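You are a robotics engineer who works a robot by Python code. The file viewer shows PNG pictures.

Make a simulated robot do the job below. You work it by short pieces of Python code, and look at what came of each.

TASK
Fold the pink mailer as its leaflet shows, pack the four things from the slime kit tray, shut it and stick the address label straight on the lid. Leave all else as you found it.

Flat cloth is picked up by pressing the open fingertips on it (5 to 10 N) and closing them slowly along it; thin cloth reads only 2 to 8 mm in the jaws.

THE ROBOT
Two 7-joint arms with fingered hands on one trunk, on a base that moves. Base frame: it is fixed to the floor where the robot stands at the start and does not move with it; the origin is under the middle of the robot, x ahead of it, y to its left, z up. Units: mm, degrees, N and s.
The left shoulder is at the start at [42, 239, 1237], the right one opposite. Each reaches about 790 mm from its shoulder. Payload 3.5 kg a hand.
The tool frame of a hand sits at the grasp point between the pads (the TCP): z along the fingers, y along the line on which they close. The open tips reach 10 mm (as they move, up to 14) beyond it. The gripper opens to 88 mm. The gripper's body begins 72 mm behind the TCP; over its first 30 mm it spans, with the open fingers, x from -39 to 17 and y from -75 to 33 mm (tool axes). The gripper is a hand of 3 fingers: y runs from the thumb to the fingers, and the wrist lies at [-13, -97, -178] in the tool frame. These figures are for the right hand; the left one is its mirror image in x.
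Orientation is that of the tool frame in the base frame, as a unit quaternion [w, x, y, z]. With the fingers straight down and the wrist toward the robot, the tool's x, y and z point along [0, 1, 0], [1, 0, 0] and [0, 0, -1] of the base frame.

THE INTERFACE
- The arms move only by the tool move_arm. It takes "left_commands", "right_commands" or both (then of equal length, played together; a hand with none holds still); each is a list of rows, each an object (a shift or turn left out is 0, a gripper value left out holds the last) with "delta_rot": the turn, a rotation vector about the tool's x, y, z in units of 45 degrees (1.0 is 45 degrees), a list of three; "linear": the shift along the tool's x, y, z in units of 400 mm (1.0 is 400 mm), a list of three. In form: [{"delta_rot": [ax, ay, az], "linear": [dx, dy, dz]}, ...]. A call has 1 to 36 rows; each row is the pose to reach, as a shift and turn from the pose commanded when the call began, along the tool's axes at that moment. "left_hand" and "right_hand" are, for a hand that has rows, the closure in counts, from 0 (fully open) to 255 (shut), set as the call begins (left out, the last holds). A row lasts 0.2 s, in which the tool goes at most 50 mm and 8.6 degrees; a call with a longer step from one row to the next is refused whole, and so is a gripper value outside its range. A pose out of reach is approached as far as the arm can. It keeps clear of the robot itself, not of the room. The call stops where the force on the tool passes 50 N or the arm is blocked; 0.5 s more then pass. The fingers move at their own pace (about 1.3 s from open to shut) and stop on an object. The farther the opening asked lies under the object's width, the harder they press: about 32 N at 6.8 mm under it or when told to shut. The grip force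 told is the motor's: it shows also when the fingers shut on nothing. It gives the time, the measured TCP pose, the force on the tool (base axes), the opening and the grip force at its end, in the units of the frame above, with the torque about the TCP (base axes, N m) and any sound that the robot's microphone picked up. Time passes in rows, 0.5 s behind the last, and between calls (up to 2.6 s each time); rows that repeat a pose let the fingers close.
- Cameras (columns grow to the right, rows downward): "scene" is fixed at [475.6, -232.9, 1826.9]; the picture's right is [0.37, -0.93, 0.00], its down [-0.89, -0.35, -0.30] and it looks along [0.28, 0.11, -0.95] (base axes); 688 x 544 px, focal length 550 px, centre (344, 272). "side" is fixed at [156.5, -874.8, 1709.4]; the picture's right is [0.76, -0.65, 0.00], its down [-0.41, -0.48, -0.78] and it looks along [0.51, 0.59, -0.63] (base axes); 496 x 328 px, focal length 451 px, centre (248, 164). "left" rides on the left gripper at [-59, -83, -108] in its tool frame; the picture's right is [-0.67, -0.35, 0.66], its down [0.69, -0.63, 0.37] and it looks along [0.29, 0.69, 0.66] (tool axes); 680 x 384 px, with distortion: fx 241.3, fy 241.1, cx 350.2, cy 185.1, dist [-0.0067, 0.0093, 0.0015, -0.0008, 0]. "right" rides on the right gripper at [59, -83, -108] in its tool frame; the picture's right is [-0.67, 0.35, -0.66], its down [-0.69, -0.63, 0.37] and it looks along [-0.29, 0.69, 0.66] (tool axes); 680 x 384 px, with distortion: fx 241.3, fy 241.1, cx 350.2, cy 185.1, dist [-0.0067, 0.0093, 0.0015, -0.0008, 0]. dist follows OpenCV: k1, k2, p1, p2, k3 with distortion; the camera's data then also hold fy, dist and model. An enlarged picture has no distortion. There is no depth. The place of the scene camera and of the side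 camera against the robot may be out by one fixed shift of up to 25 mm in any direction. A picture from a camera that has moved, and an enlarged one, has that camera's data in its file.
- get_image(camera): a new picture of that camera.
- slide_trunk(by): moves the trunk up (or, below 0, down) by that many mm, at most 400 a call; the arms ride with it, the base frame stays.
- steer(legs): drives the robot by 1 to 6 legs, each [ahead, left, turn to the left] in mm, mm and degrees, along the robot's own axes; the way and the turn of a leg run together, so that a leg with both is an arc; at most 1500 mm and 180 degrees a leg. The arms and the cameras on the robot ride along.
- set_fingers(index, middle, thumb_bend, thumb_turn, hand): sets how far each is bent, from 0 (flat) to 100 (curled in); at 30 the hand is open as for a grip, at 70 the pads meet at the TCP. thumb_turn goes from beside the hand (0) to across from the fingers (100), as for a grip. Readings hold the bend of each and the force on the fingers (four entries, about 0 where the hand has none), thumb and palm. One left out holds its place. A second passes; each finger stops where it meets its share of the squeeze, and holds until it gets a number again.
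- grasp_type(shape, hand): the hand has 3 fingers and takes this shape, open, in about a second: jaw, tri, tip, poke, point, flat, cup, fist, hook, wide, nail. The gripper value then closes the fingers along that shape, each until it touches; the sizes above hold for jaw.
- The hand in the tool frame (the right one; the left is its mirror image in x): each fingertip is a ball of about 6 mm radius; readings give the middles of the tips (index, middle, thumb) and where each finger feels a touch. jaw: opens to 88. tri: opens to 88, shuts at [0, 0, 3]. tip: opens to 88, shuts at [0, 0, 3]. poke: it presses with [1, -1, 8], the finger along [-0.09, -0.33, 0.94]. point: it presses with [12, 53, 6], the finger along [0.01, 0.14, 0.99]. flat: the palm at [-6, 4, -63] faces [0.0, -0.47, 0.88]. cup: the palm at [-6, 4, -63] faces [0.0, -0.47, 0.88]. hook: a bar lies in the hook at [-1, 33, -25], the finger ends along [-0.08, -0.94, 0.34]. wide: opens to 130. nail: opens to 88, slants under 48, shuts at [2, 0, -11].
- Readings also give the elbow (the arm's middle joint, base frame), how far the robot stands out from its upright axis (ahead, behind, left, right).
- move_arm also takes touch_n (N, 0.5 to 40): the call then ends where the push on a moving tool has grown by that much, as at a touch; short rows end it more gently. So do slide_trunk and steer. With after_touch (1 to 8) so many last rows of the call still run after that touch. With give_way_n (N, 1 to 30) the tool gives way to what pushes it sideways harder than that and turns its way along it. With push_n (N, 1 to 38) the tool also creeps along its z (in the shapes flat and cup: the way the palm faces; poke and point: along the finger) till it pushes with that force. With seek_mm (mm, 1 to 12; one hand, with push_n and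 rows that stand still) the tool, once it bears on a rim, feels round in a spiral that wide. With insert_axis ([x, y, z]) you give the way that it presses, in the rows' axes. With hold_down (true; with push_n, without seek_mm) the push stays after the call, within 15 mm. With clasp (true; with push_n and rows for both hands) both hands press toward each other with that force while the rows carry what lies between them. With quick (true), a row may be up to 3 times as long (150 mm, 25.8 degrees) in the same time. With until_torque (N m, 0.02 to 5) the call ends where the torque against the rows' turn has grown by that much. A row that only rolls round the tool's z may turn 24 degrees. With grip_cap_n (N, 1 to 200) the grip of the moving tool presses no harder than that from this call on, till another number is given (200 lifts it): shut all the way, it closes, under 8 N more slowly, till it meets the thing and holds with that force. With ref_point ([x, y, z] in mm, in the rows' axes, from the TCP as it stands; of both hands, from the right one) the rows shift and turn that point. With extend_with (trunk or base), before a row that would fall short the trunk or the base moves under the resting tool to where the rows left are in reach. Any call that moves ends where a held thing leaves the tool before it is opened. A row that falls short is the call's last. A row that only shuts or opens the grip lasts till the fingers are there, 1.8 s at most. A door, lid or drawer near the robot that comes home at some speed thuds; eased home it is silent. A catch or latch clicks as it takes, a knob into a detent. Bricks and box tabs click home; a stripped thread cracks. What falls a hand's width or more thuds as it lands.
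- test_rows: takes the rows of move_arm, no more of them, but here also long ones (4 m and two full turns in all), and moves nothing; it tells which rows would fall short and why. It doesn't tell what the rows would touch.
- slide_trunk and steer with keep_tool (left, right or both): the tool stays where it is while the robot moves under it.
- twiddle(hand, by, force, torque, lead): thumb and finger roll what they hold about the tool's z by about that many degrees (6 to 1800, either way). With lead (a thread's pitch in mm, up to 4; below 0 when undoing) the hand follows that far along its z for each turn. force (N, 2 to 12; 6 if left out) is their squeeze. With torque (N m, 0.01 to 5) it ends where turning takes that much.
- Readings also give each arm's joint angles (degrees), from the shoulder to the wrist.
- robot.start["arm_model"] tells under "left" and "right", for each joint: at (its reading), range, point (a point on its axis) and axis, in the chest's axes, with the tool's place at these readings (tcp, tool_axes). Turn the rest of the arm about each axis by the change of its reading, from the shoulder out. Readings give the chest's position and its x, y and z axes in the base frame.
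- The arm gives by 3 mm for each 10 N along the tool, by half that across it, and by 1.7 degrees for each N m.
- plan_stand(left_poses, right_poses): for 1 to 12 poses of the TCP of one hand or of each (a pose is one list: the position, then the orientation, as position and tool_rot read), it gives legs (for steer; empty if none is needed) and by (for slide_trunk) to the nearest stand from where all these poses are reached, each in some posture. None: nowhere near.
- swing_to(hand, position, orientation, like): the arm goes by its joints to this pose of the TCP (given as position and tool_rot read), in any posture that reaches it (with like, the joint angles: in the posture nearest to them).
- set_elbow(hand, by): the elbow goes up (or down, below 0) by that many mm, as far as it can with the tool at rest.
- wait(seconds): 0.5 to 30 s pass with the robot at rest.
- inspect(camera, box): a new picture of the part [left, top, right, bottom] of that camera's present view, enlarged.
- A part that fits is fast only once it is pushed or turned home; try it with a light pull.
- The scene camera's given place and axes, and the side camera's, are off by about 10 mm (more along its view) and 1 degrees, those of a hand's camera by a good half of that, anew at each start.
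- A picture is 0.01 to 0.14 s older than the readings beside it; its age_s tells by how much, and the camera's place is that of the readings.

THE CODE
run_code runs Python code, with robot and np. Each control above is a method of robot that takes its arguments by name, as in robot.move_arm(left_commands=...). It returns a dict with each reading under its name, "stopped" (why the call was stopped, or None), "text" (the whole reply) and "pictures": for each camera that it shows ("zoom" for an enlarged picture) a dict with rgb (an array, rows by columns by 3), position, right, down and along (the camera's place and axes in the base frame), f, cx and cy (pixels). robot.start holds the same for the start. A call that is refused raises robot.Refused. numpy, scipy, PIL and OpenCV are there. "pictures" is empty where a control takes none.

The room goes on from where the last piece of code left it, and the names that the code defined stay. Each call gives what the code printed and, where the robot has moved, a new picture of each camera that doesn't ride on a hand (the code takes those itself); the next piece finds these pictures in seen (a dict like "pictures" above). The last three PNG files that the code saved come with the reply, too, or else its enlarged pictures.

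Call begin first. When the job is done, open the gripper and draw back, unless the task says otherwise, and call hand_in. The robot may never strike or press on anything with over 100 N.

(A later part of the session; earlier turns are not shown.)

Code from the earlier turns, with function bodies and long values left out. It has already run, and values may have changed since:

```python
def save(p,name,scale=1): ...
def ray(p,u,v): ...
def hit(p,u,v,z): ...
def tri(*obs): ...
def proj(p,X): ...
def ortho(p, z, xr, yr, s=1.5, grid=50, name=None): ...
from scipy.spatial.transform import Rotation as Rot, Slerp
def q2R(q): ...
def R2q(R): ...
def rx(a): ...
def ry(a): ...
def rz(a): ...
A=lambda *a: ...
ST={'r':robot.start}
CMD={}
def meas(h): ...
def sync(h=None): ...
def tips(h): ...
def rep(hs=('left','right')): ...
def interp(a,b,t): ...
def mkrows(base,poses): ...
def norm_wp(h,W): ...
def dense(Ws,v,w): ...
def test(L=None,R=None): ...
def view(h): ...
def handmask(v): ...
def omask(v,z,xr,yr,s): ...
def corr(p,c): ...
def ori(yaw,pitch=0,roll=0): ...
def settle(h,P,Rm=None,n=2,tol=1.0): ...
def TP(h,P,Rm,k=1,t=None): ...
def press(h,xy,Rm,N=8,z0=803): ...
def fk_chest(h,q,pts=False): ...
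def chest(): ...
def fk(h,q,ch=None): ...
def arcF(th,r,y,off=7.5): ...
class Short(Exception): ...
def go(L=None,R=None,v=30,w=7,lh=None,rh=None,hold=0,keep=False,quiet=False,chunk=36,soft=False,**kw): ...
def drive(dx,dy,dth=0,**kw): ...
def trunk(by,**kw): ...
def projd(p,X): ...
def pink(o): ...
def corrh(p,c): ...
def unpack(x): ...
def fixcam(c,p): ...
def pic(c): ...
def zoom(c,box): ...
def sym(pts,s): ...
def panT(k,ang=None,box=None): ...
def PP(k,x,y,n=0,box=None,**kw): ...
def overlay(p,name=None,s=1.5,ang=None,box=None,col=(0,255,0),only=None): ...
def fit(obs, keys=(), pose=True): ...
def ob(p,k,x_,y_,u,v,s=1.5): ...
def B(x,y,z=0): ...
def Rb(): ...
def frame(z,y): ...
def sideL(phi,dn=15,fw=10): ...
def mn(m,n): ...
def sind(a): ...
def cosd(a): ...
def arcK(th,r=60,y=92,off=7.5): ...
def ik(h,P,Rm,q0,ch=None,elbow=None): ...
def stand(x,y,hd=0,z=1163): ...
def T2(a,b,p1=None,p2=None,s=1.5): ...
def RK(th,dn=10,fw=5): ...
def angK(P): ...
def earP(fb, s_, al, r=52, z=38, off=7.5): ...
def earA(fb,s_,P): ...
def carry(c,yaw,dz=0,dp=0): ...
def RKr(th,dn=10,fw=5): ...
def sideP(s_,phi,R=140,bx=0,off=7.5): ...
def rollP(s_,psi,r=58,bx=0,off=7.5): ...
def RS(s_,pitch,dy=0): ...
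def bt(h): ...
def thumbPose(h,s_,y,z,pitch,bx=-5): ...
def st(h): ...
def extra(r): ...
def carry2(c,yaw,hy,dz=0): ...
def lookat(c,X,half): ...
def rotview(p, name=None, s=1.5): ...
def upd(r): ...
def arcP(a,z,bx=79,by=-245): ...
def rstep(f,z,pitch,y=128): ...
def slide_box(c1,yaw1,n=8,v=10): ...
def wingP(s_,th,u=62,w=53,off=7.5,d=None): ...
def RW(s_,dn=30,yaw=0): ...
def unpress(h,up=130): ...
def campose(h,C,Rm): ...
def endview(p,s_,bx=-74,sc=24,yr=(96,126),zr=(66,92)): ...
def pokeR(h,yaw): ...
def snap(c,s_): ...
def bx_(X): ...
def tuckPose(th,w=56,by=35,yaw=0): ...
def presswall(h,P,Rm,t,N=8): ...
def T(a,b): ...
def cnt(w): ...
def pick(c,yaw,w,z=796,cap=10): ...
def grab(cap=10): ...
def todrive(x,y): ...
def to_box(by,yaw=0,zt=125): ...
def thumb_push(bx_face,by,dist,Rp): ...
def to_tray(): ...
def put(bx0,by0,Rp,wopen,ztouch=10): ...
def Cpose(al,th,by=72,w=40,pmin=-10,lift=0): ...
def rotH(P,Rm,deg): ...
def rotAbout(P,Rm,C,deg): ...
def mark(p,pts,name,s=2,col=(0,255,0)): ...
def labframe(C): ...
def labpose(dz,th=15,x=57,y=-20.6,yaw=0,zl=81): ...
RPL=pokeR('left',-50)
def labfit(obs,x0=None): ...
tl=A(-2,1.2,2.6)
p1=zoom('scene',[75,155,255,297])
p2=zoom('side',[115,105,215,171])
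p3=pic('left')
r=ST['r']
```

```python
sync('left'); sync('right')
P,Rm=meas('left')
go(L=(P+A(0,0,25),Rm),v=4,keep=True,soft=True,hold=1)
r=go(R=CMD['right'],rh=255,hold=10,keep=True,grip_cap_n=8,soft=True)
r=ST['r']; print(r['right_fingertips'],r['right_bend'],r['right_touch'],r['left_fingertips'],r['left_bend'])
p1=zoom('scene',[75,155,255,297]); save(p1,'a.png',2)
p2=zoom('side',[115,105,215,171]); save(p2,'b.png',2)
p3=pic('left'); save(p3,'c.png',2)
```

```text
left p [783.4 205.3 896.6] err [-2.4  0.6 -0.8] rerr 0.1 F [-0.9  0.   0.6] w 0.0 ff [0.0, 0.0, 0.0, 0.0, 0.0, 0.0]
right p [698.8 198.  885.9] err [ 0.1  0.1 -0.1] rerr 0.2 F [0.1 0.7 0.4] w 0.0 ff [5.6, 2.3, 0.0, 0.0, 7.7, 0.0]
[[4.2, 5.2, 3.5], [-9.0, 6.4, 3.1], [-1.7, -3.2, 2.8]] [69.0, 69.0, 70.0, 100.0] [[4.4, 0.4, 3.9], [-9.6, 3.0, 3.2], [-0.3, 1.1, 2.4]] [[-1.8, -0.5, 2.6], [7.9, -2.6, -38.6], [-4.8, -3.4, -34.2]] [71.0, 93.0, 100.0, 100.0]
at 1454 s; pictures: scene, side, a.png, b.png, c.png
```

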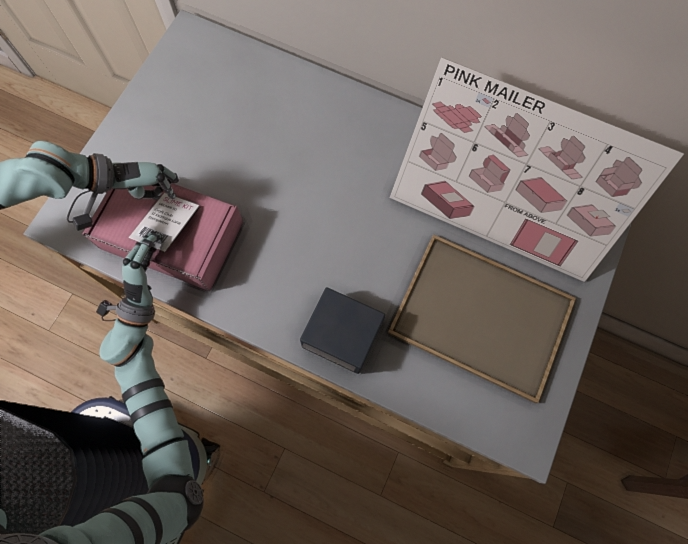

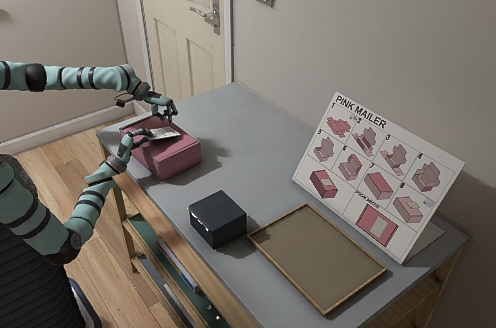

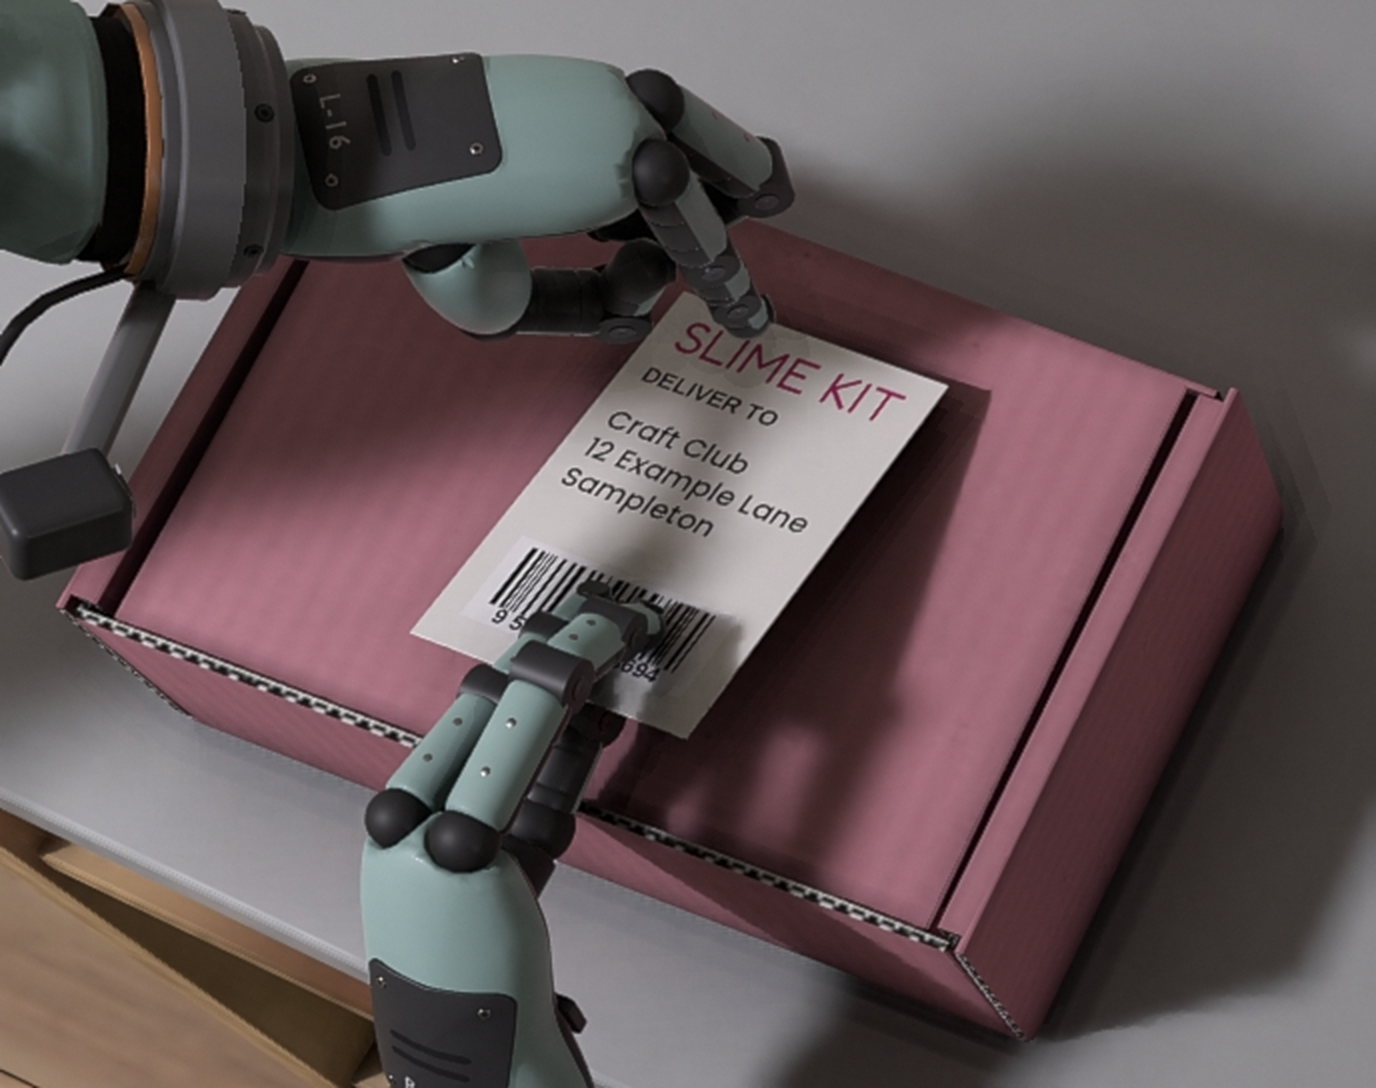

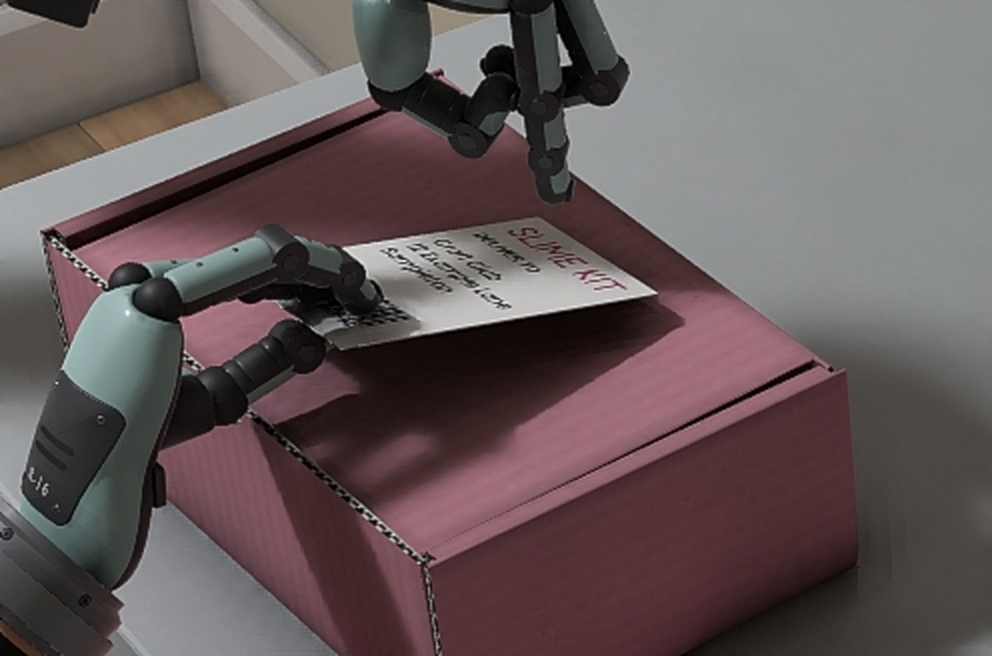

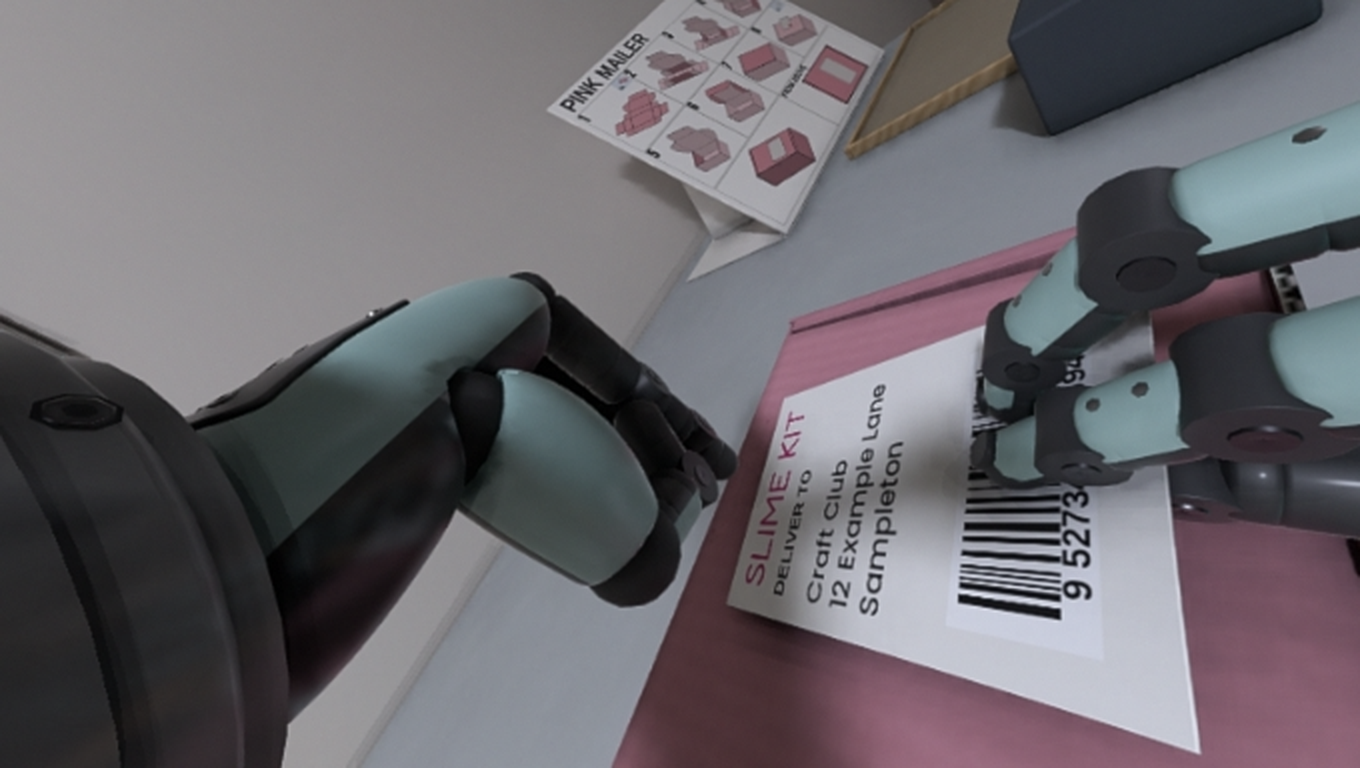

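```python
x=labfit([(p1,0,685/2,291/2),(p1,1,948/2,386/2),(p1,2,686/2,739/2),(p1,3,410/2,633/2),(p2,0,538/2,217/2),(p2,1,658/2,294/2),(p2,2,339/2,350/2)])
P,Rm=meas('right'); Fw=Rb()@Rot.from_euler('ZYX',x[3:],degrees=True).as_matrix()
cT=Rm.T@(B(*x[:3])-P); FT=Rm.T@Fw; print(cT.round(1),FT.round(3))
for th in (16,18,20):
    Pq,Rq=labpose(0,th,zl=80.4); print(th,bx_(Pq).round(1),'pitch',np.degrees(np.arcsin(-Rq[2,2])).round(1),'roll',np.degrees(np.arcsin(Rq[2,0])).round(1),
      'thumb IP',bx_(Pq+Rq@A(0,-21,-15)).round(1),'mid',bx_(Pq+Rq@A(0,-25,-28)).round(1),'MCP',bx_(Pq+Rq@A(0,-32,-42)).round(1))
print('now',bx_(P+Rm@A(0,-21,-15)).round(1),bx_(P+Rm@A(0,-25,-28)).round(1),bx_(P+Rm@A(0,-32,-42)).round(1))
```

```text
centre [ -5.3 -16.9  98.1] yaw,tilt,roll [-3.8 12.8 -7.6] far mid [ 50.2 -20.6  85.4] rms 0.26
[ 2.6 -3.3 39.4] [[-0.1  1.   0.1]
 [-0.1 -0.1  1. ]
 [ 1.   0.1  0.1]]
16 [-35.7 -26.1 106.4] pitch 10.8 roll 6.8 thumb IP [-54.4 -24.9  88.7] mid [-67.9 -25.3  87.2] MCP [-83.  -25.5  83. ]
18 [-34.7 -26.1 109.6] pitch 12.8 roll 6.9 thumb IP [-54.1 -24.9  92.6] mid [-67.6 -25.3  91.6] MCP [-82.8 -25.5  87.9]
20 [-33.6 -26.1 112.8] pitch 14.8 roll 7.0 thumb IP [-53.6 -24.9  96.4] mid [-67.2 -25.3  95.9] MCP [-82.5 -25.5  92.8]
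now [-61.6 -20.4  88.2] [-75.1 -20.6  86.1] [-89.9 -20.8  81.1]
at 1454 s; pictures: none, as the robot has not moved
```

```python
P,Rm=meas('left')
RP2=ori(-65,36)
tl=A(-2,0.8,2.6)
WL_=[(P+A(0,10,25),Rm),TP('left',B(50,55,125),RP2,t=tl),TP('left',B(50,55,96),RP2,t=tl)]
r=test(L=WL_+[TP('left',B(45,-20.6,88),RP2,t=tl)]); assert 'every row' in r['text']
go(L=WL_,v=10,w=4,hold=1)
P,Rm=meas('right')
W=[(P+A(0,0,5),Rm),labpose(7,17,zl=80.4)]
r=test(R=W); assert 'every row' in r['text']
go(R=W,v=2,w=1.5,keep=True,hold=2)
for z in np.arange(89,81,-1.0):
    r=go(L=TP('left',B(50,55,z),RP2,t=tl),v=2,hold=1,keep=True,quiet=True,soft=True)
    f=r['left_finger forces'][0]; print(z,r['stopped'],r['left_finger forces'],r['left_contact_force'],bt('left')[0].round(1),r['left_bend'])
    if f>2.5 or r['stopped']: break
for i in range(3):
    r=upd(robot.wait(seconds=1.5)); print(r['left_finger forces'],r['left_mean force'],bt('left')[0].round(1),r['left_fingertips'][0],r['left_bend'])
p1=zoom('scene',[75,155,255,297]); save(p1,'a.png',2)
p2=zoom('side',[115,105,215,171]); save(p2,'b.png',2)
```

```text
every row is in reach
left fingertips at the last pose, as now bent (base frame): [[787.0, 198.0, 864.0], [785.0, 227.0, 897.0], [774.0, 219.0, 893.0]]
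left p [796.4 278.1 873.8] err [ 3.5  1.6 -2.8] rerr 0.3 F [-0.1  0.8 -0.3] w 0.0 ff [0.1, 0.1, 0.0, 0.0, 0.0, 0.0]
every row is in reach
right fingertips at the last pose, as now bent (base frame): [[712.0, 196.0, 900.0], [712.0, 183.0, 900.0], [710.0, 192.0, 891.0]]
right p [706.8 192.5 894.2] err [-0.7  0.7  0.2] rerr 0.2 F [ 0.5  0.3 -0.1] w 0.0 ff [5.4, 2.1, 0.0, 0.0, 7.6, 0.0]
89.0 None [0.1, 0.1, 0.0, 0.0, 0.1, 0.0] [0.2, 0.9, -0.6] [52.4 55.  87.5] [71.0, 93.0, 100.0, 100.0]
88.0 None [0.1, 0.1, 0.0, 0.0, 0.0, 0.0] [-0.2, -0.4, -0.7] [52.5 55.1 86.6] [71.0, 93.0, 100.0, 100.0]
87.0 None [1.9, 0.0, 0.0, 0.1, 0.1, 0.0] [-0.6, 0.7, 1.2] [52.  56.2 86.2] [71.0, 93.0, 100.0, 100.0]
86.0 None [2.0, 0.0, 0.0, 0.1, 0.2, 0.0] [-0.7, -0.5, 2.6] [52.1 56.2 86.2] [71.0, 93.0, 100.0, 100.0]
85.0 None [3.6, 0.0, 0.1, 0.1, 0.1, 0.0] [-0.2, 0.7, 4.6] [51.6 55.7 87.3] [71.0, 93.0, 100.0, 100.0]
[2.7, 0.0, 0.1, 0.0, 0.0, 0.0] [-0.55, 0.93, 3.41] [50.9 53.6 84.3] [-2.4, 1.7, 3.0] [71.0, 93.0, 100.0, 100.0]
[3.3, 0.0, 0.1, 0.0, 0.0, 0.0] [-0.32, 0.76, 2.93] [50.8 53.7 84.4] [-2.4, 1.2, 2.9] [71.0, 93.0, 100.0, 100.0]
[3.3, 0.1, 0.1, 0.0, 0.1, 0.0] [-0.41, 0.39, 3.17] [50.8 53.7 84.4] [-2.4, 1.2, 2.9] [71.0, 93.0, 100.0, 100.0]
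at 1467 s; pictures: scene, side, a.png, b.png
```

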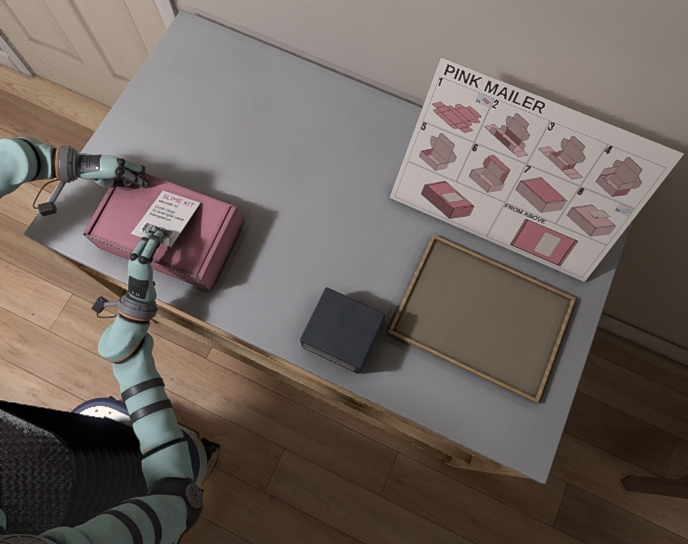

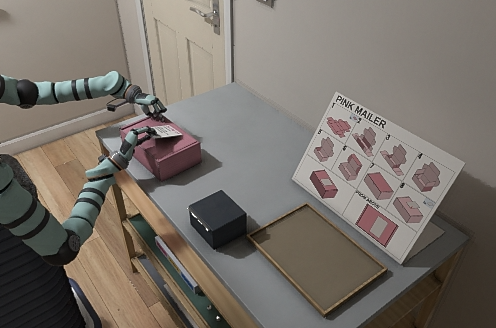

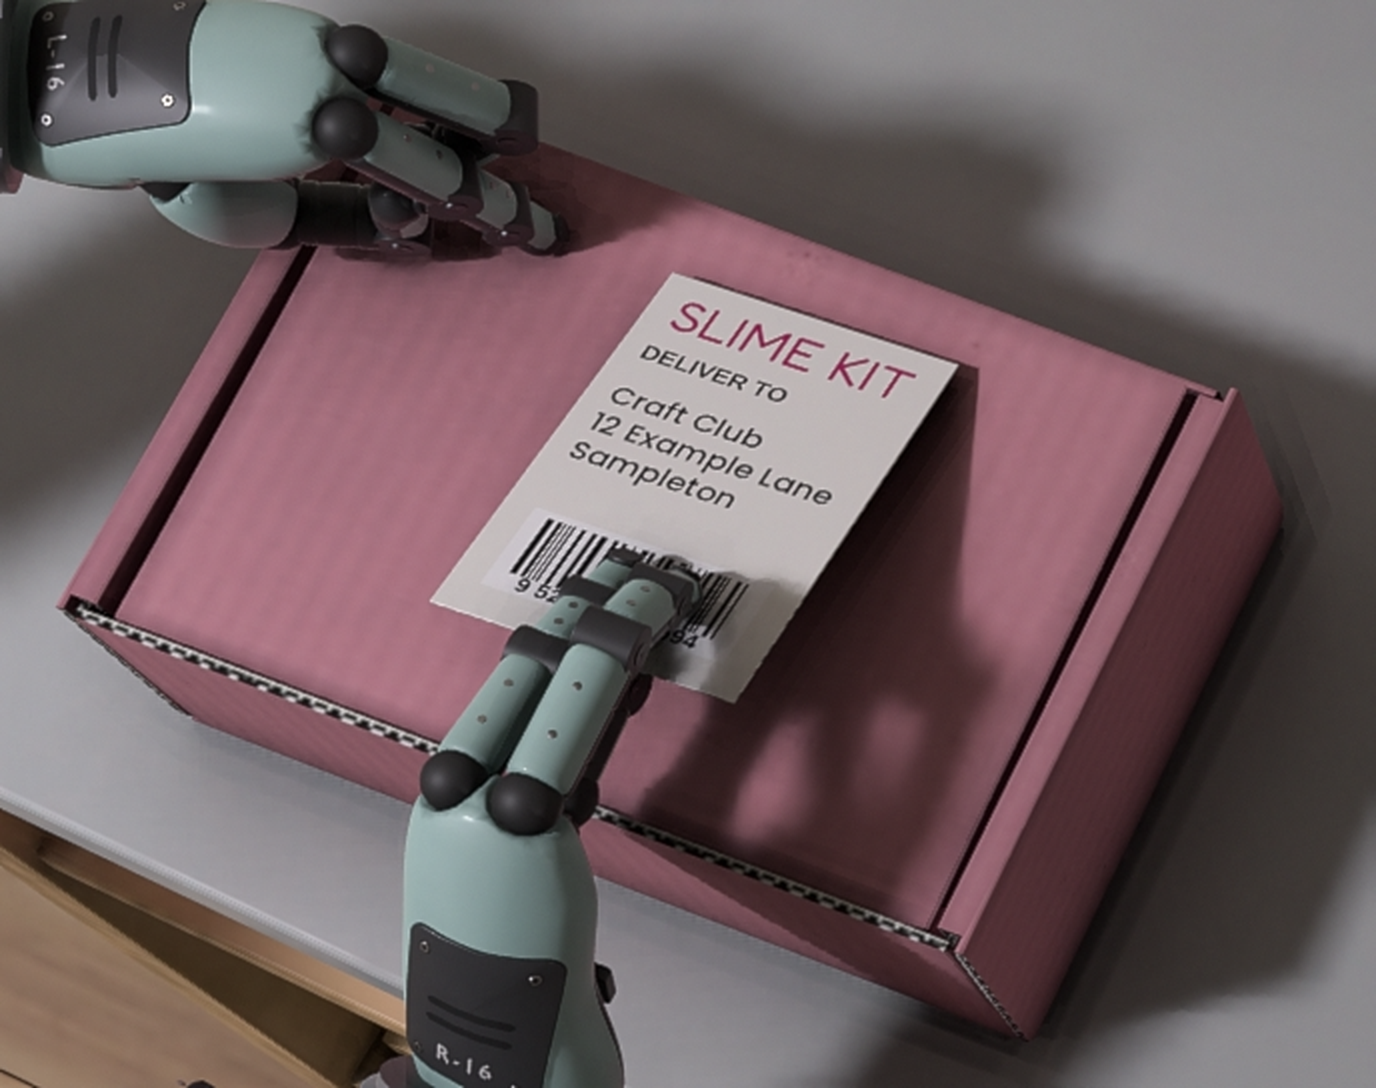

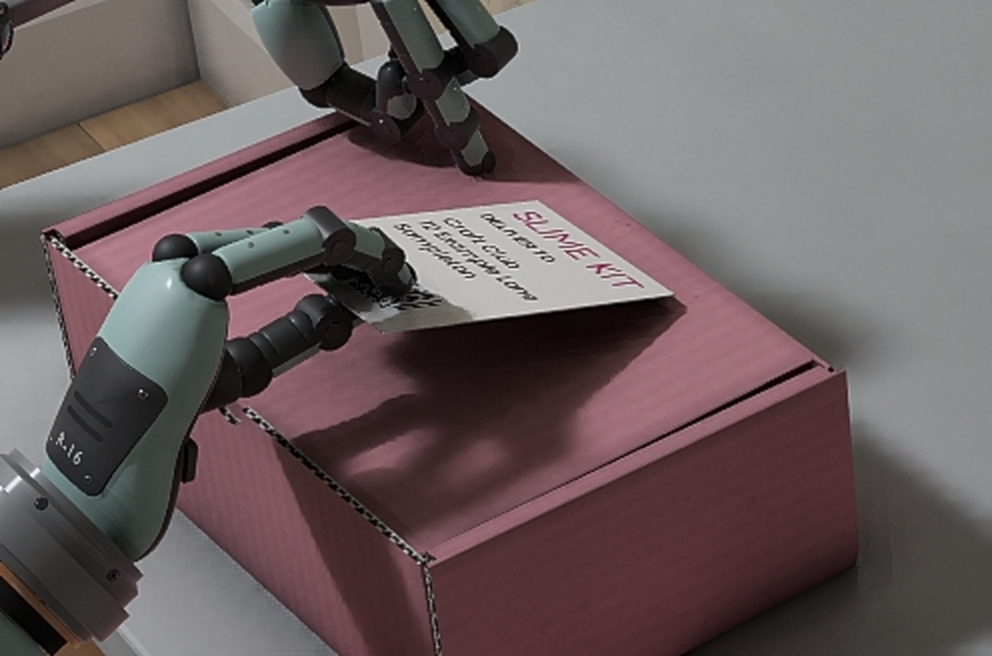

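```python
x=labfit([(p1,0,672/2,273/2),(p1,1,959/2,364/2),(p1,2,735/2,704/2),(p1,3,430/2,602/2),(p2,0,540/2,200/2),(p2,1,674/2,295/2),(p2,2,383/2,333/2)])
P,Rm=meas('left'); go(L=(P+A(0,0,25),Rm),v=5,keep=True,quiet=True)
P,Rm=meas('right'); Fw=Rb()@Rot.from_euler('ZYX',x[3:],degrees=True).as_matrix()
cT=Rm.T@(B(*x[:3])-P); FT=Rm.T@Fw
go(R=[labpose(5,17,zl=80.4)],v=1.5,w=1,keep=True,hold=2)
go(R=[labpose(-1.5,17,zl=80.4,x=56.6)],v=1.5,w=1,keep=True,hold=2)
p1=zoom('scene',[75,155,255,297]); save(p1,'a.png',2)
p2=zoom('side',[115,105,215,171]); save(p2,'b.png',2)
```

```text
centre [  1.  -20.  103.4] yaw,tilt,roll [ 2.  18.5 -0.4] far mid [ 55.1 -18.2  85.3] rms 0.57
right p [706.8 193.4 893.8] err [-0.9  0.2  1.8] rerr 0.2 F [-0.3  0.3 -0.1] w 0.0 ff [5.0, 2.3, 0.0, 0.1, 7.2, 0.1]
right p [707.6 193.9 888.2] err [0.3 0.7 2.7] rerr 0.2 F [ 0.2 -0.4  0.6] w 0.0 ff [5.2, 2.3, 0.0, 0.0, 7.4, 0.1]
at 1471 s; pictures: scene, side, a.png, b.png
```

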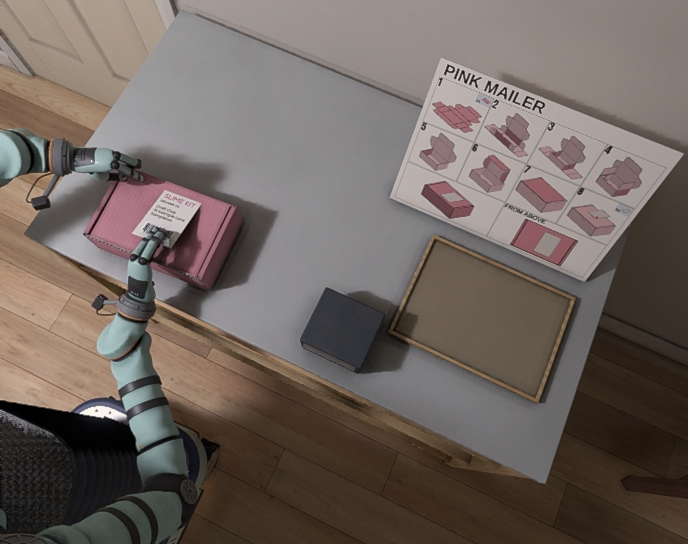

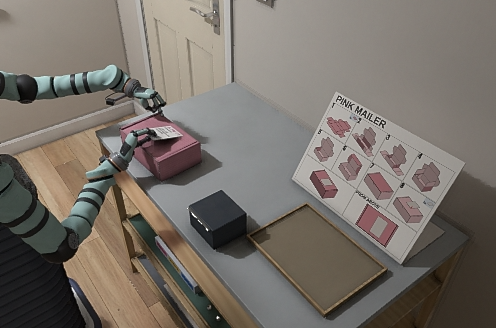

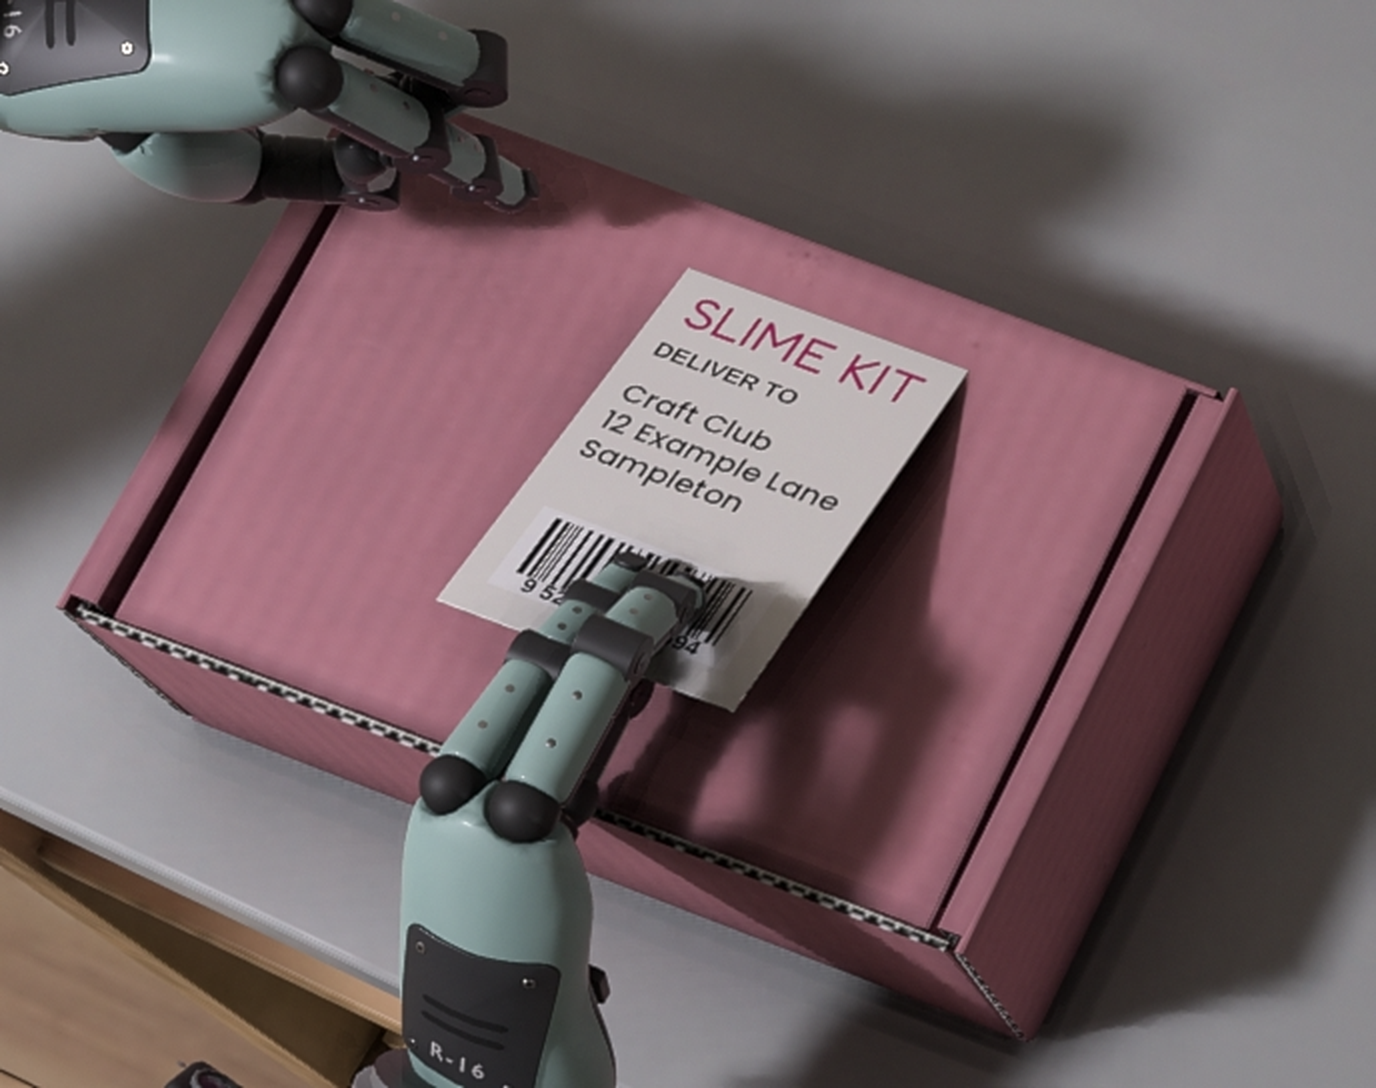

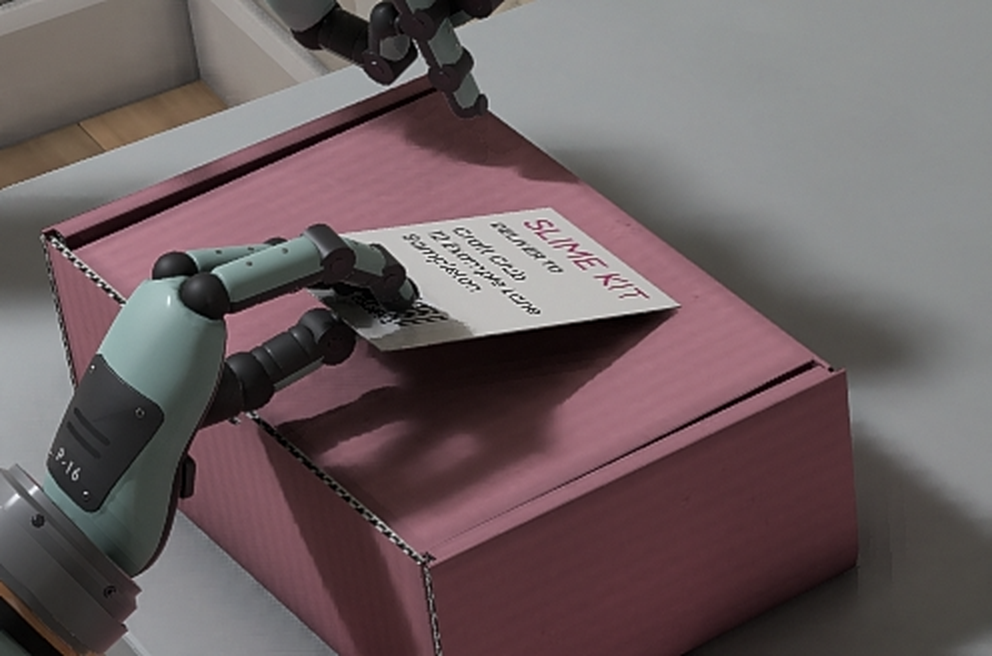

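```python
x=labfit([(p1,0,687/2,268/2),(p1,1,968/2,370/2),(p1,2,734/2,712/2),(p1,3,437/2,600/2),(p2,0,552/2,208/2),(p2,1,680/2,307/2),(p2,2,383/2,350/2)])
ok=abs(x[3])<1.2
P,Rm=CMD['right']
if ok:
    go(R=(P+A(0,0,-1.5),Rm),v=1.5,keep=True,hold=1)
    go(L=[TP('left',B(47,-22,115),RP2,t=tl),TP('left',B(47,-22,98),RP2,t=tl)],v=8,hold=1,quiet=True); settle('left',*TP('left',B(47,-22,98),RP2,t=tl),tol=0.7)
    for z in np.arange(92,83,-1.0):
        r=go(L=TP('left',B(47,-22,z),RP2,t=tl),v=1.5,hold=1,keep=True,quiet=True,soft=True)
        f=r['left_finger forces'][0]; print(z,r['stopped'],r['left_finger forces'],r['left_contact_force'],bt('left')[0].round(1),r['right_finger forces'])
        if f>3.0 or r['stopped'] or r['left_finger forces'][4]>0.5: break
    r=upd(robot.wait(seconds=1.5)); print(r['left_finger forces'],r['left_mean force'],bt('left')[0].round(1),r['left_fingertips'][0],r['left_bend'])
p1=zoom('scene',[75,155,255,297]); save(p1,'a.png',2)
p2=zoom('side',[115,105,215,171]); save(p2,'b.png',2)
p3=pic('left'); save(p3,'c.png',2)
```

```text
centre [  3.1 -19.1  97.1] yaw,tilt,roll [ 0.2 16.8  0. ] far mid [ 57.6 -18.9  80.6] rms 0.56
right p [706.5 194.8 885.3] err [-0.8  1.6  1.3] rerr 0.1 F [0.9 0.1 0.7] w 0.0 ff [5.1, 2.2, 0.0, 0.1, 7.2, 0.1]
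92.0 None [0.6, 0.1, 0.1, 0.0, 0.0, 0.1] [0.4, 0.2, 0.5] [ 47.2 -21.5  88.9] [5.1, 2.3, 0.0, 0.0, 7.5, 0.1]
91.0 None [1.7, 0.0, 0.0, 0.1, 0.0, 0.0] [0.9, -0.3, 1.5] [ 46.3 -21.2  89.2] [5.0, 2.2, 0.0, 0.0, 7.6, 0.0]
90.0 None [2.2, 0.0, 0.0, 0.0, 0.1, 0.0] [0.3, 1.9, 1.7] [ 46.6 -21.6  89. ] [5.0, 2.2, 0.0, 0.0, 7.6, 0.0]
89.0 None [3.7, 0.1, 0.0, 0.1, 0.0, 0.1] [0.2, 0.7, 3.7] [ 47.7 -21.4  88.9] [5.0, 2.2, 0.0, 0.0, 7.6, 0.1]
[4.7, 0.0, 0.1, 0.0, 0.0, 0.0] [0.52, 0.3, 4.24] [ 48.  -21.7  88.9] [-2.2, 0.8, 3.8] [71.0, 93.0, 100.0, 100.0]
at 1480 s; pictures: scene, side, a.png, b.png, c.png
```

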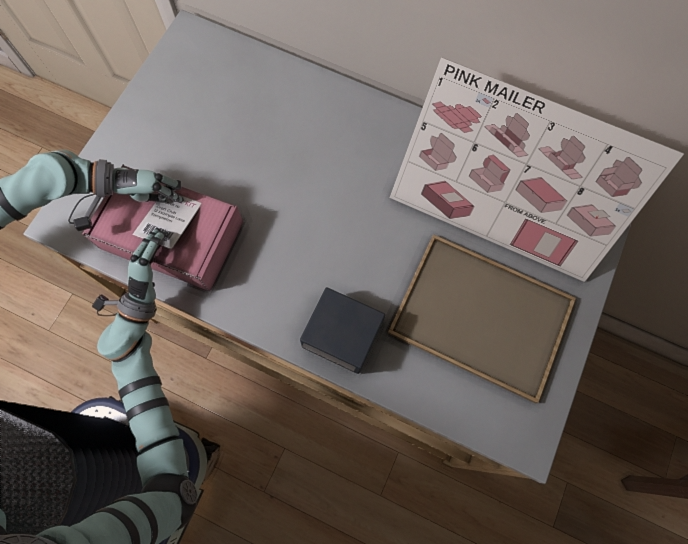

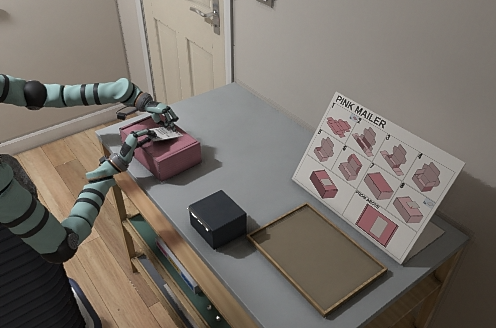

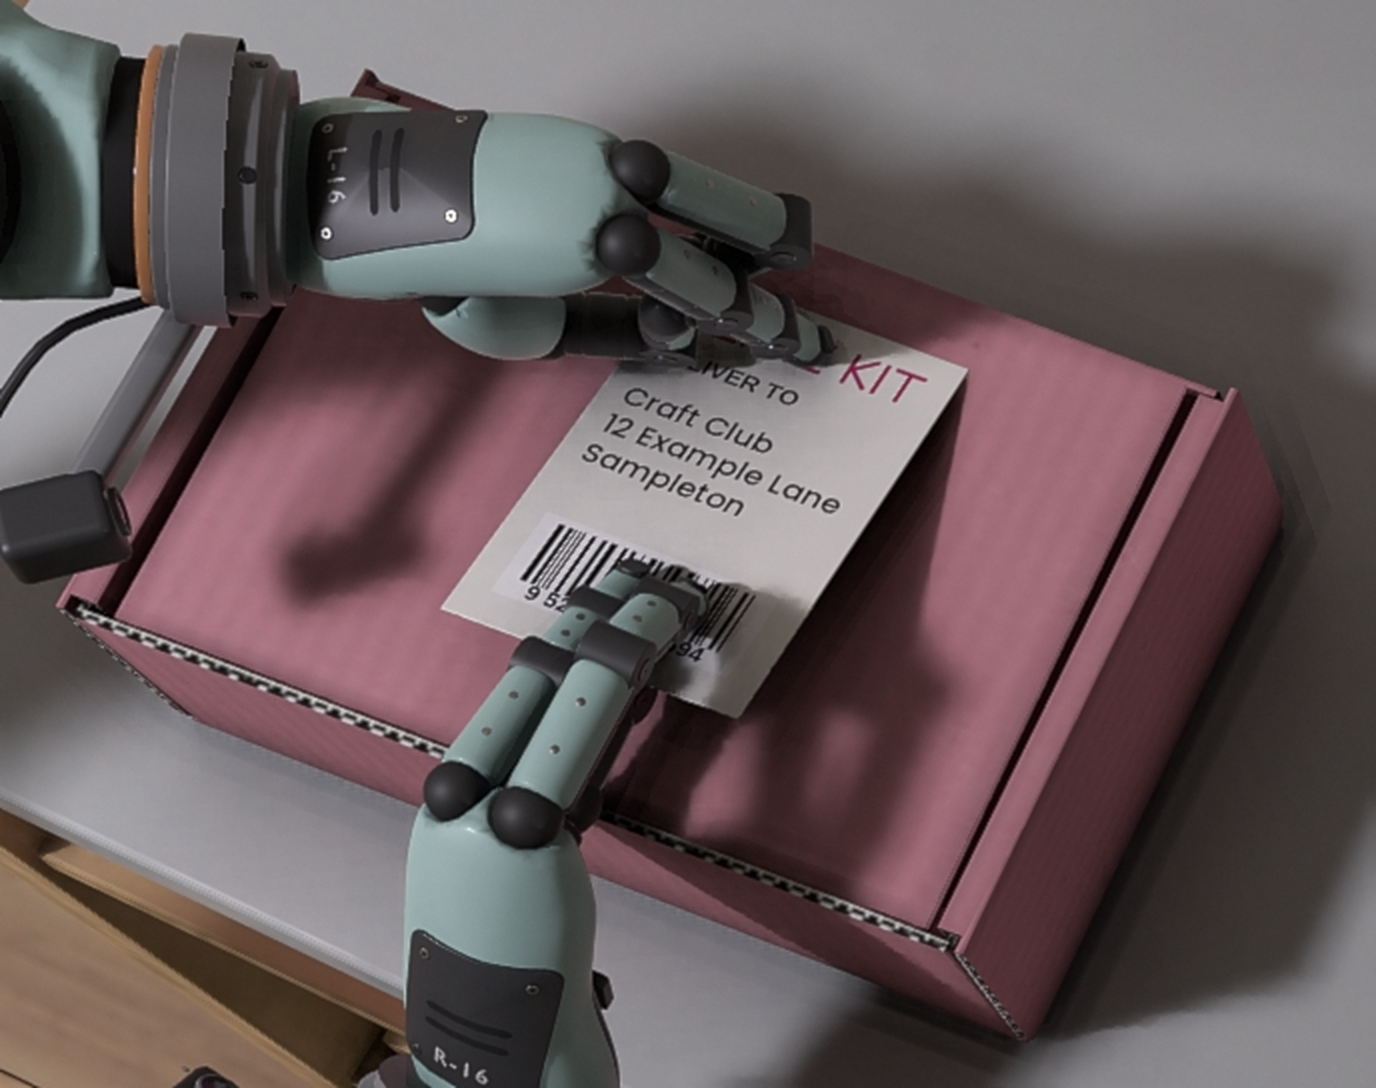

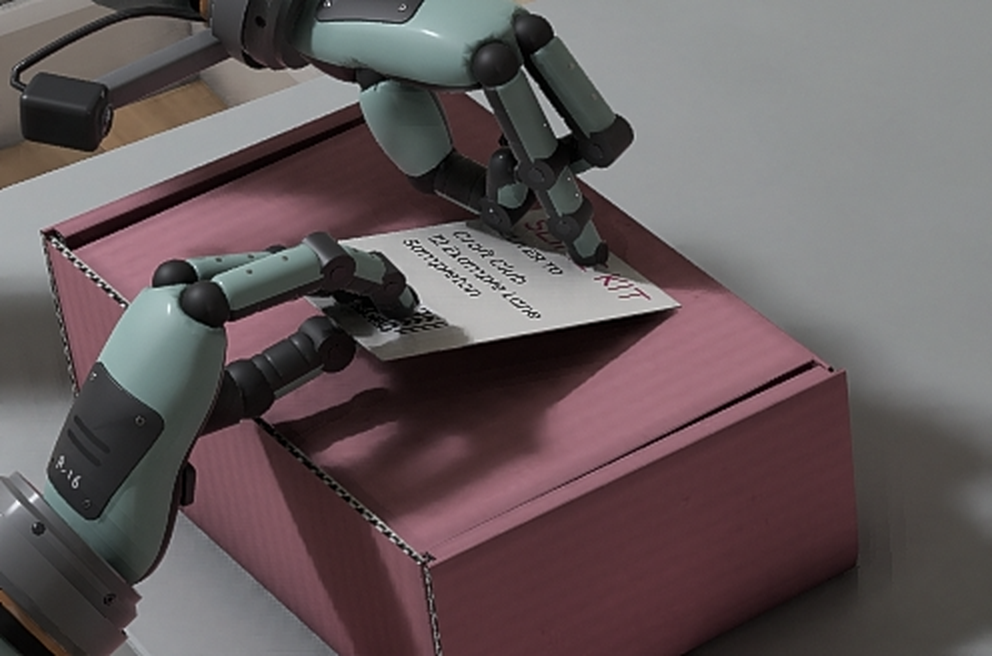

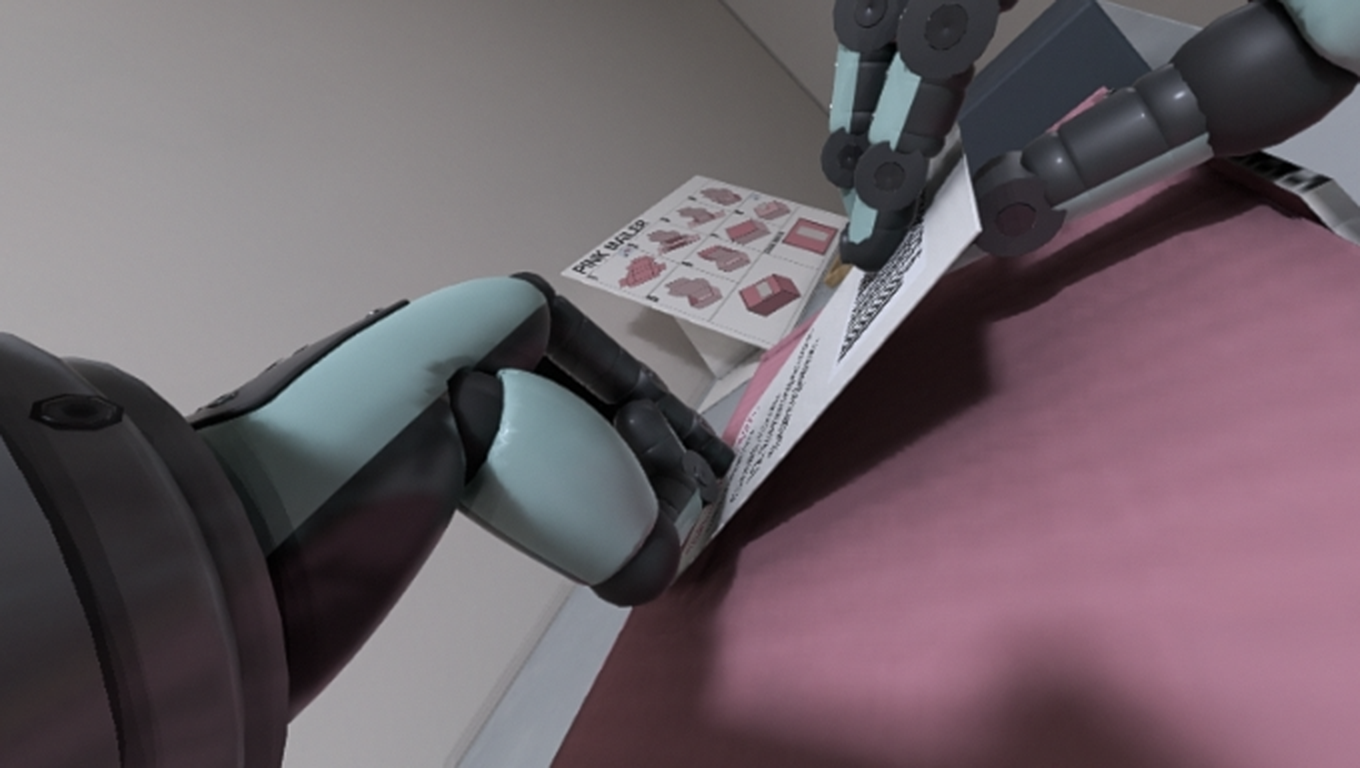

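```python
r=upd(robot.set_fingers(index=58,middle=58,hand='right'))
print(r['stopped'],r['right_bend'],r['right_finger forces'],r['left_finger forces'],bt('left')[0].round(1))
sync('right'); P,Rm=CMD['right']; Pr0=P.copy()
r=go(R=(P+Rb()@A(-12,0,1.5),Rm),v=2,keep=True,soft=True,hold=1)
print(r['left_finger forces'],bt('left')[0].round(1),bt('right').round(1))
p1=zoom('scene',[75,155,255,297]); save(p1,'a.png',2)
p2=zoom('side',[115,105,215,171]); save(p2,'b.png',2)
p3=pic('left'); save(p3,'c.png',2)
```

```text
None [59.0, 59.0, 70.0, 100.0] [0.0, 0.1, 0.1, 0.0, 0.7, 0.0] [5.0, 0.0, 0.0, 0.1, 0.1, 0.0] [ 48.  -21.8  89. ]
right p [694.4 193.5 885.3] err [ 0.4  0.1 -0.9] rerr 0.0 F [-0.1 -0.8 -0.7] w 8.1 ff [0.1, 0.1, 0.1, 0.0, 0.5, 0.0]
[4.6, 0.1, 0.0, 0.0, 0.0, 0.0] [ 48.5 -21.2  88.9] [[-39.4 -22.3 122.8]
 [-41.6 -36.  123.8]
 [-46.3 -25.3 101.7]]
at 1484 s; pictures: scene, side, a.png, b.png, c.png
```

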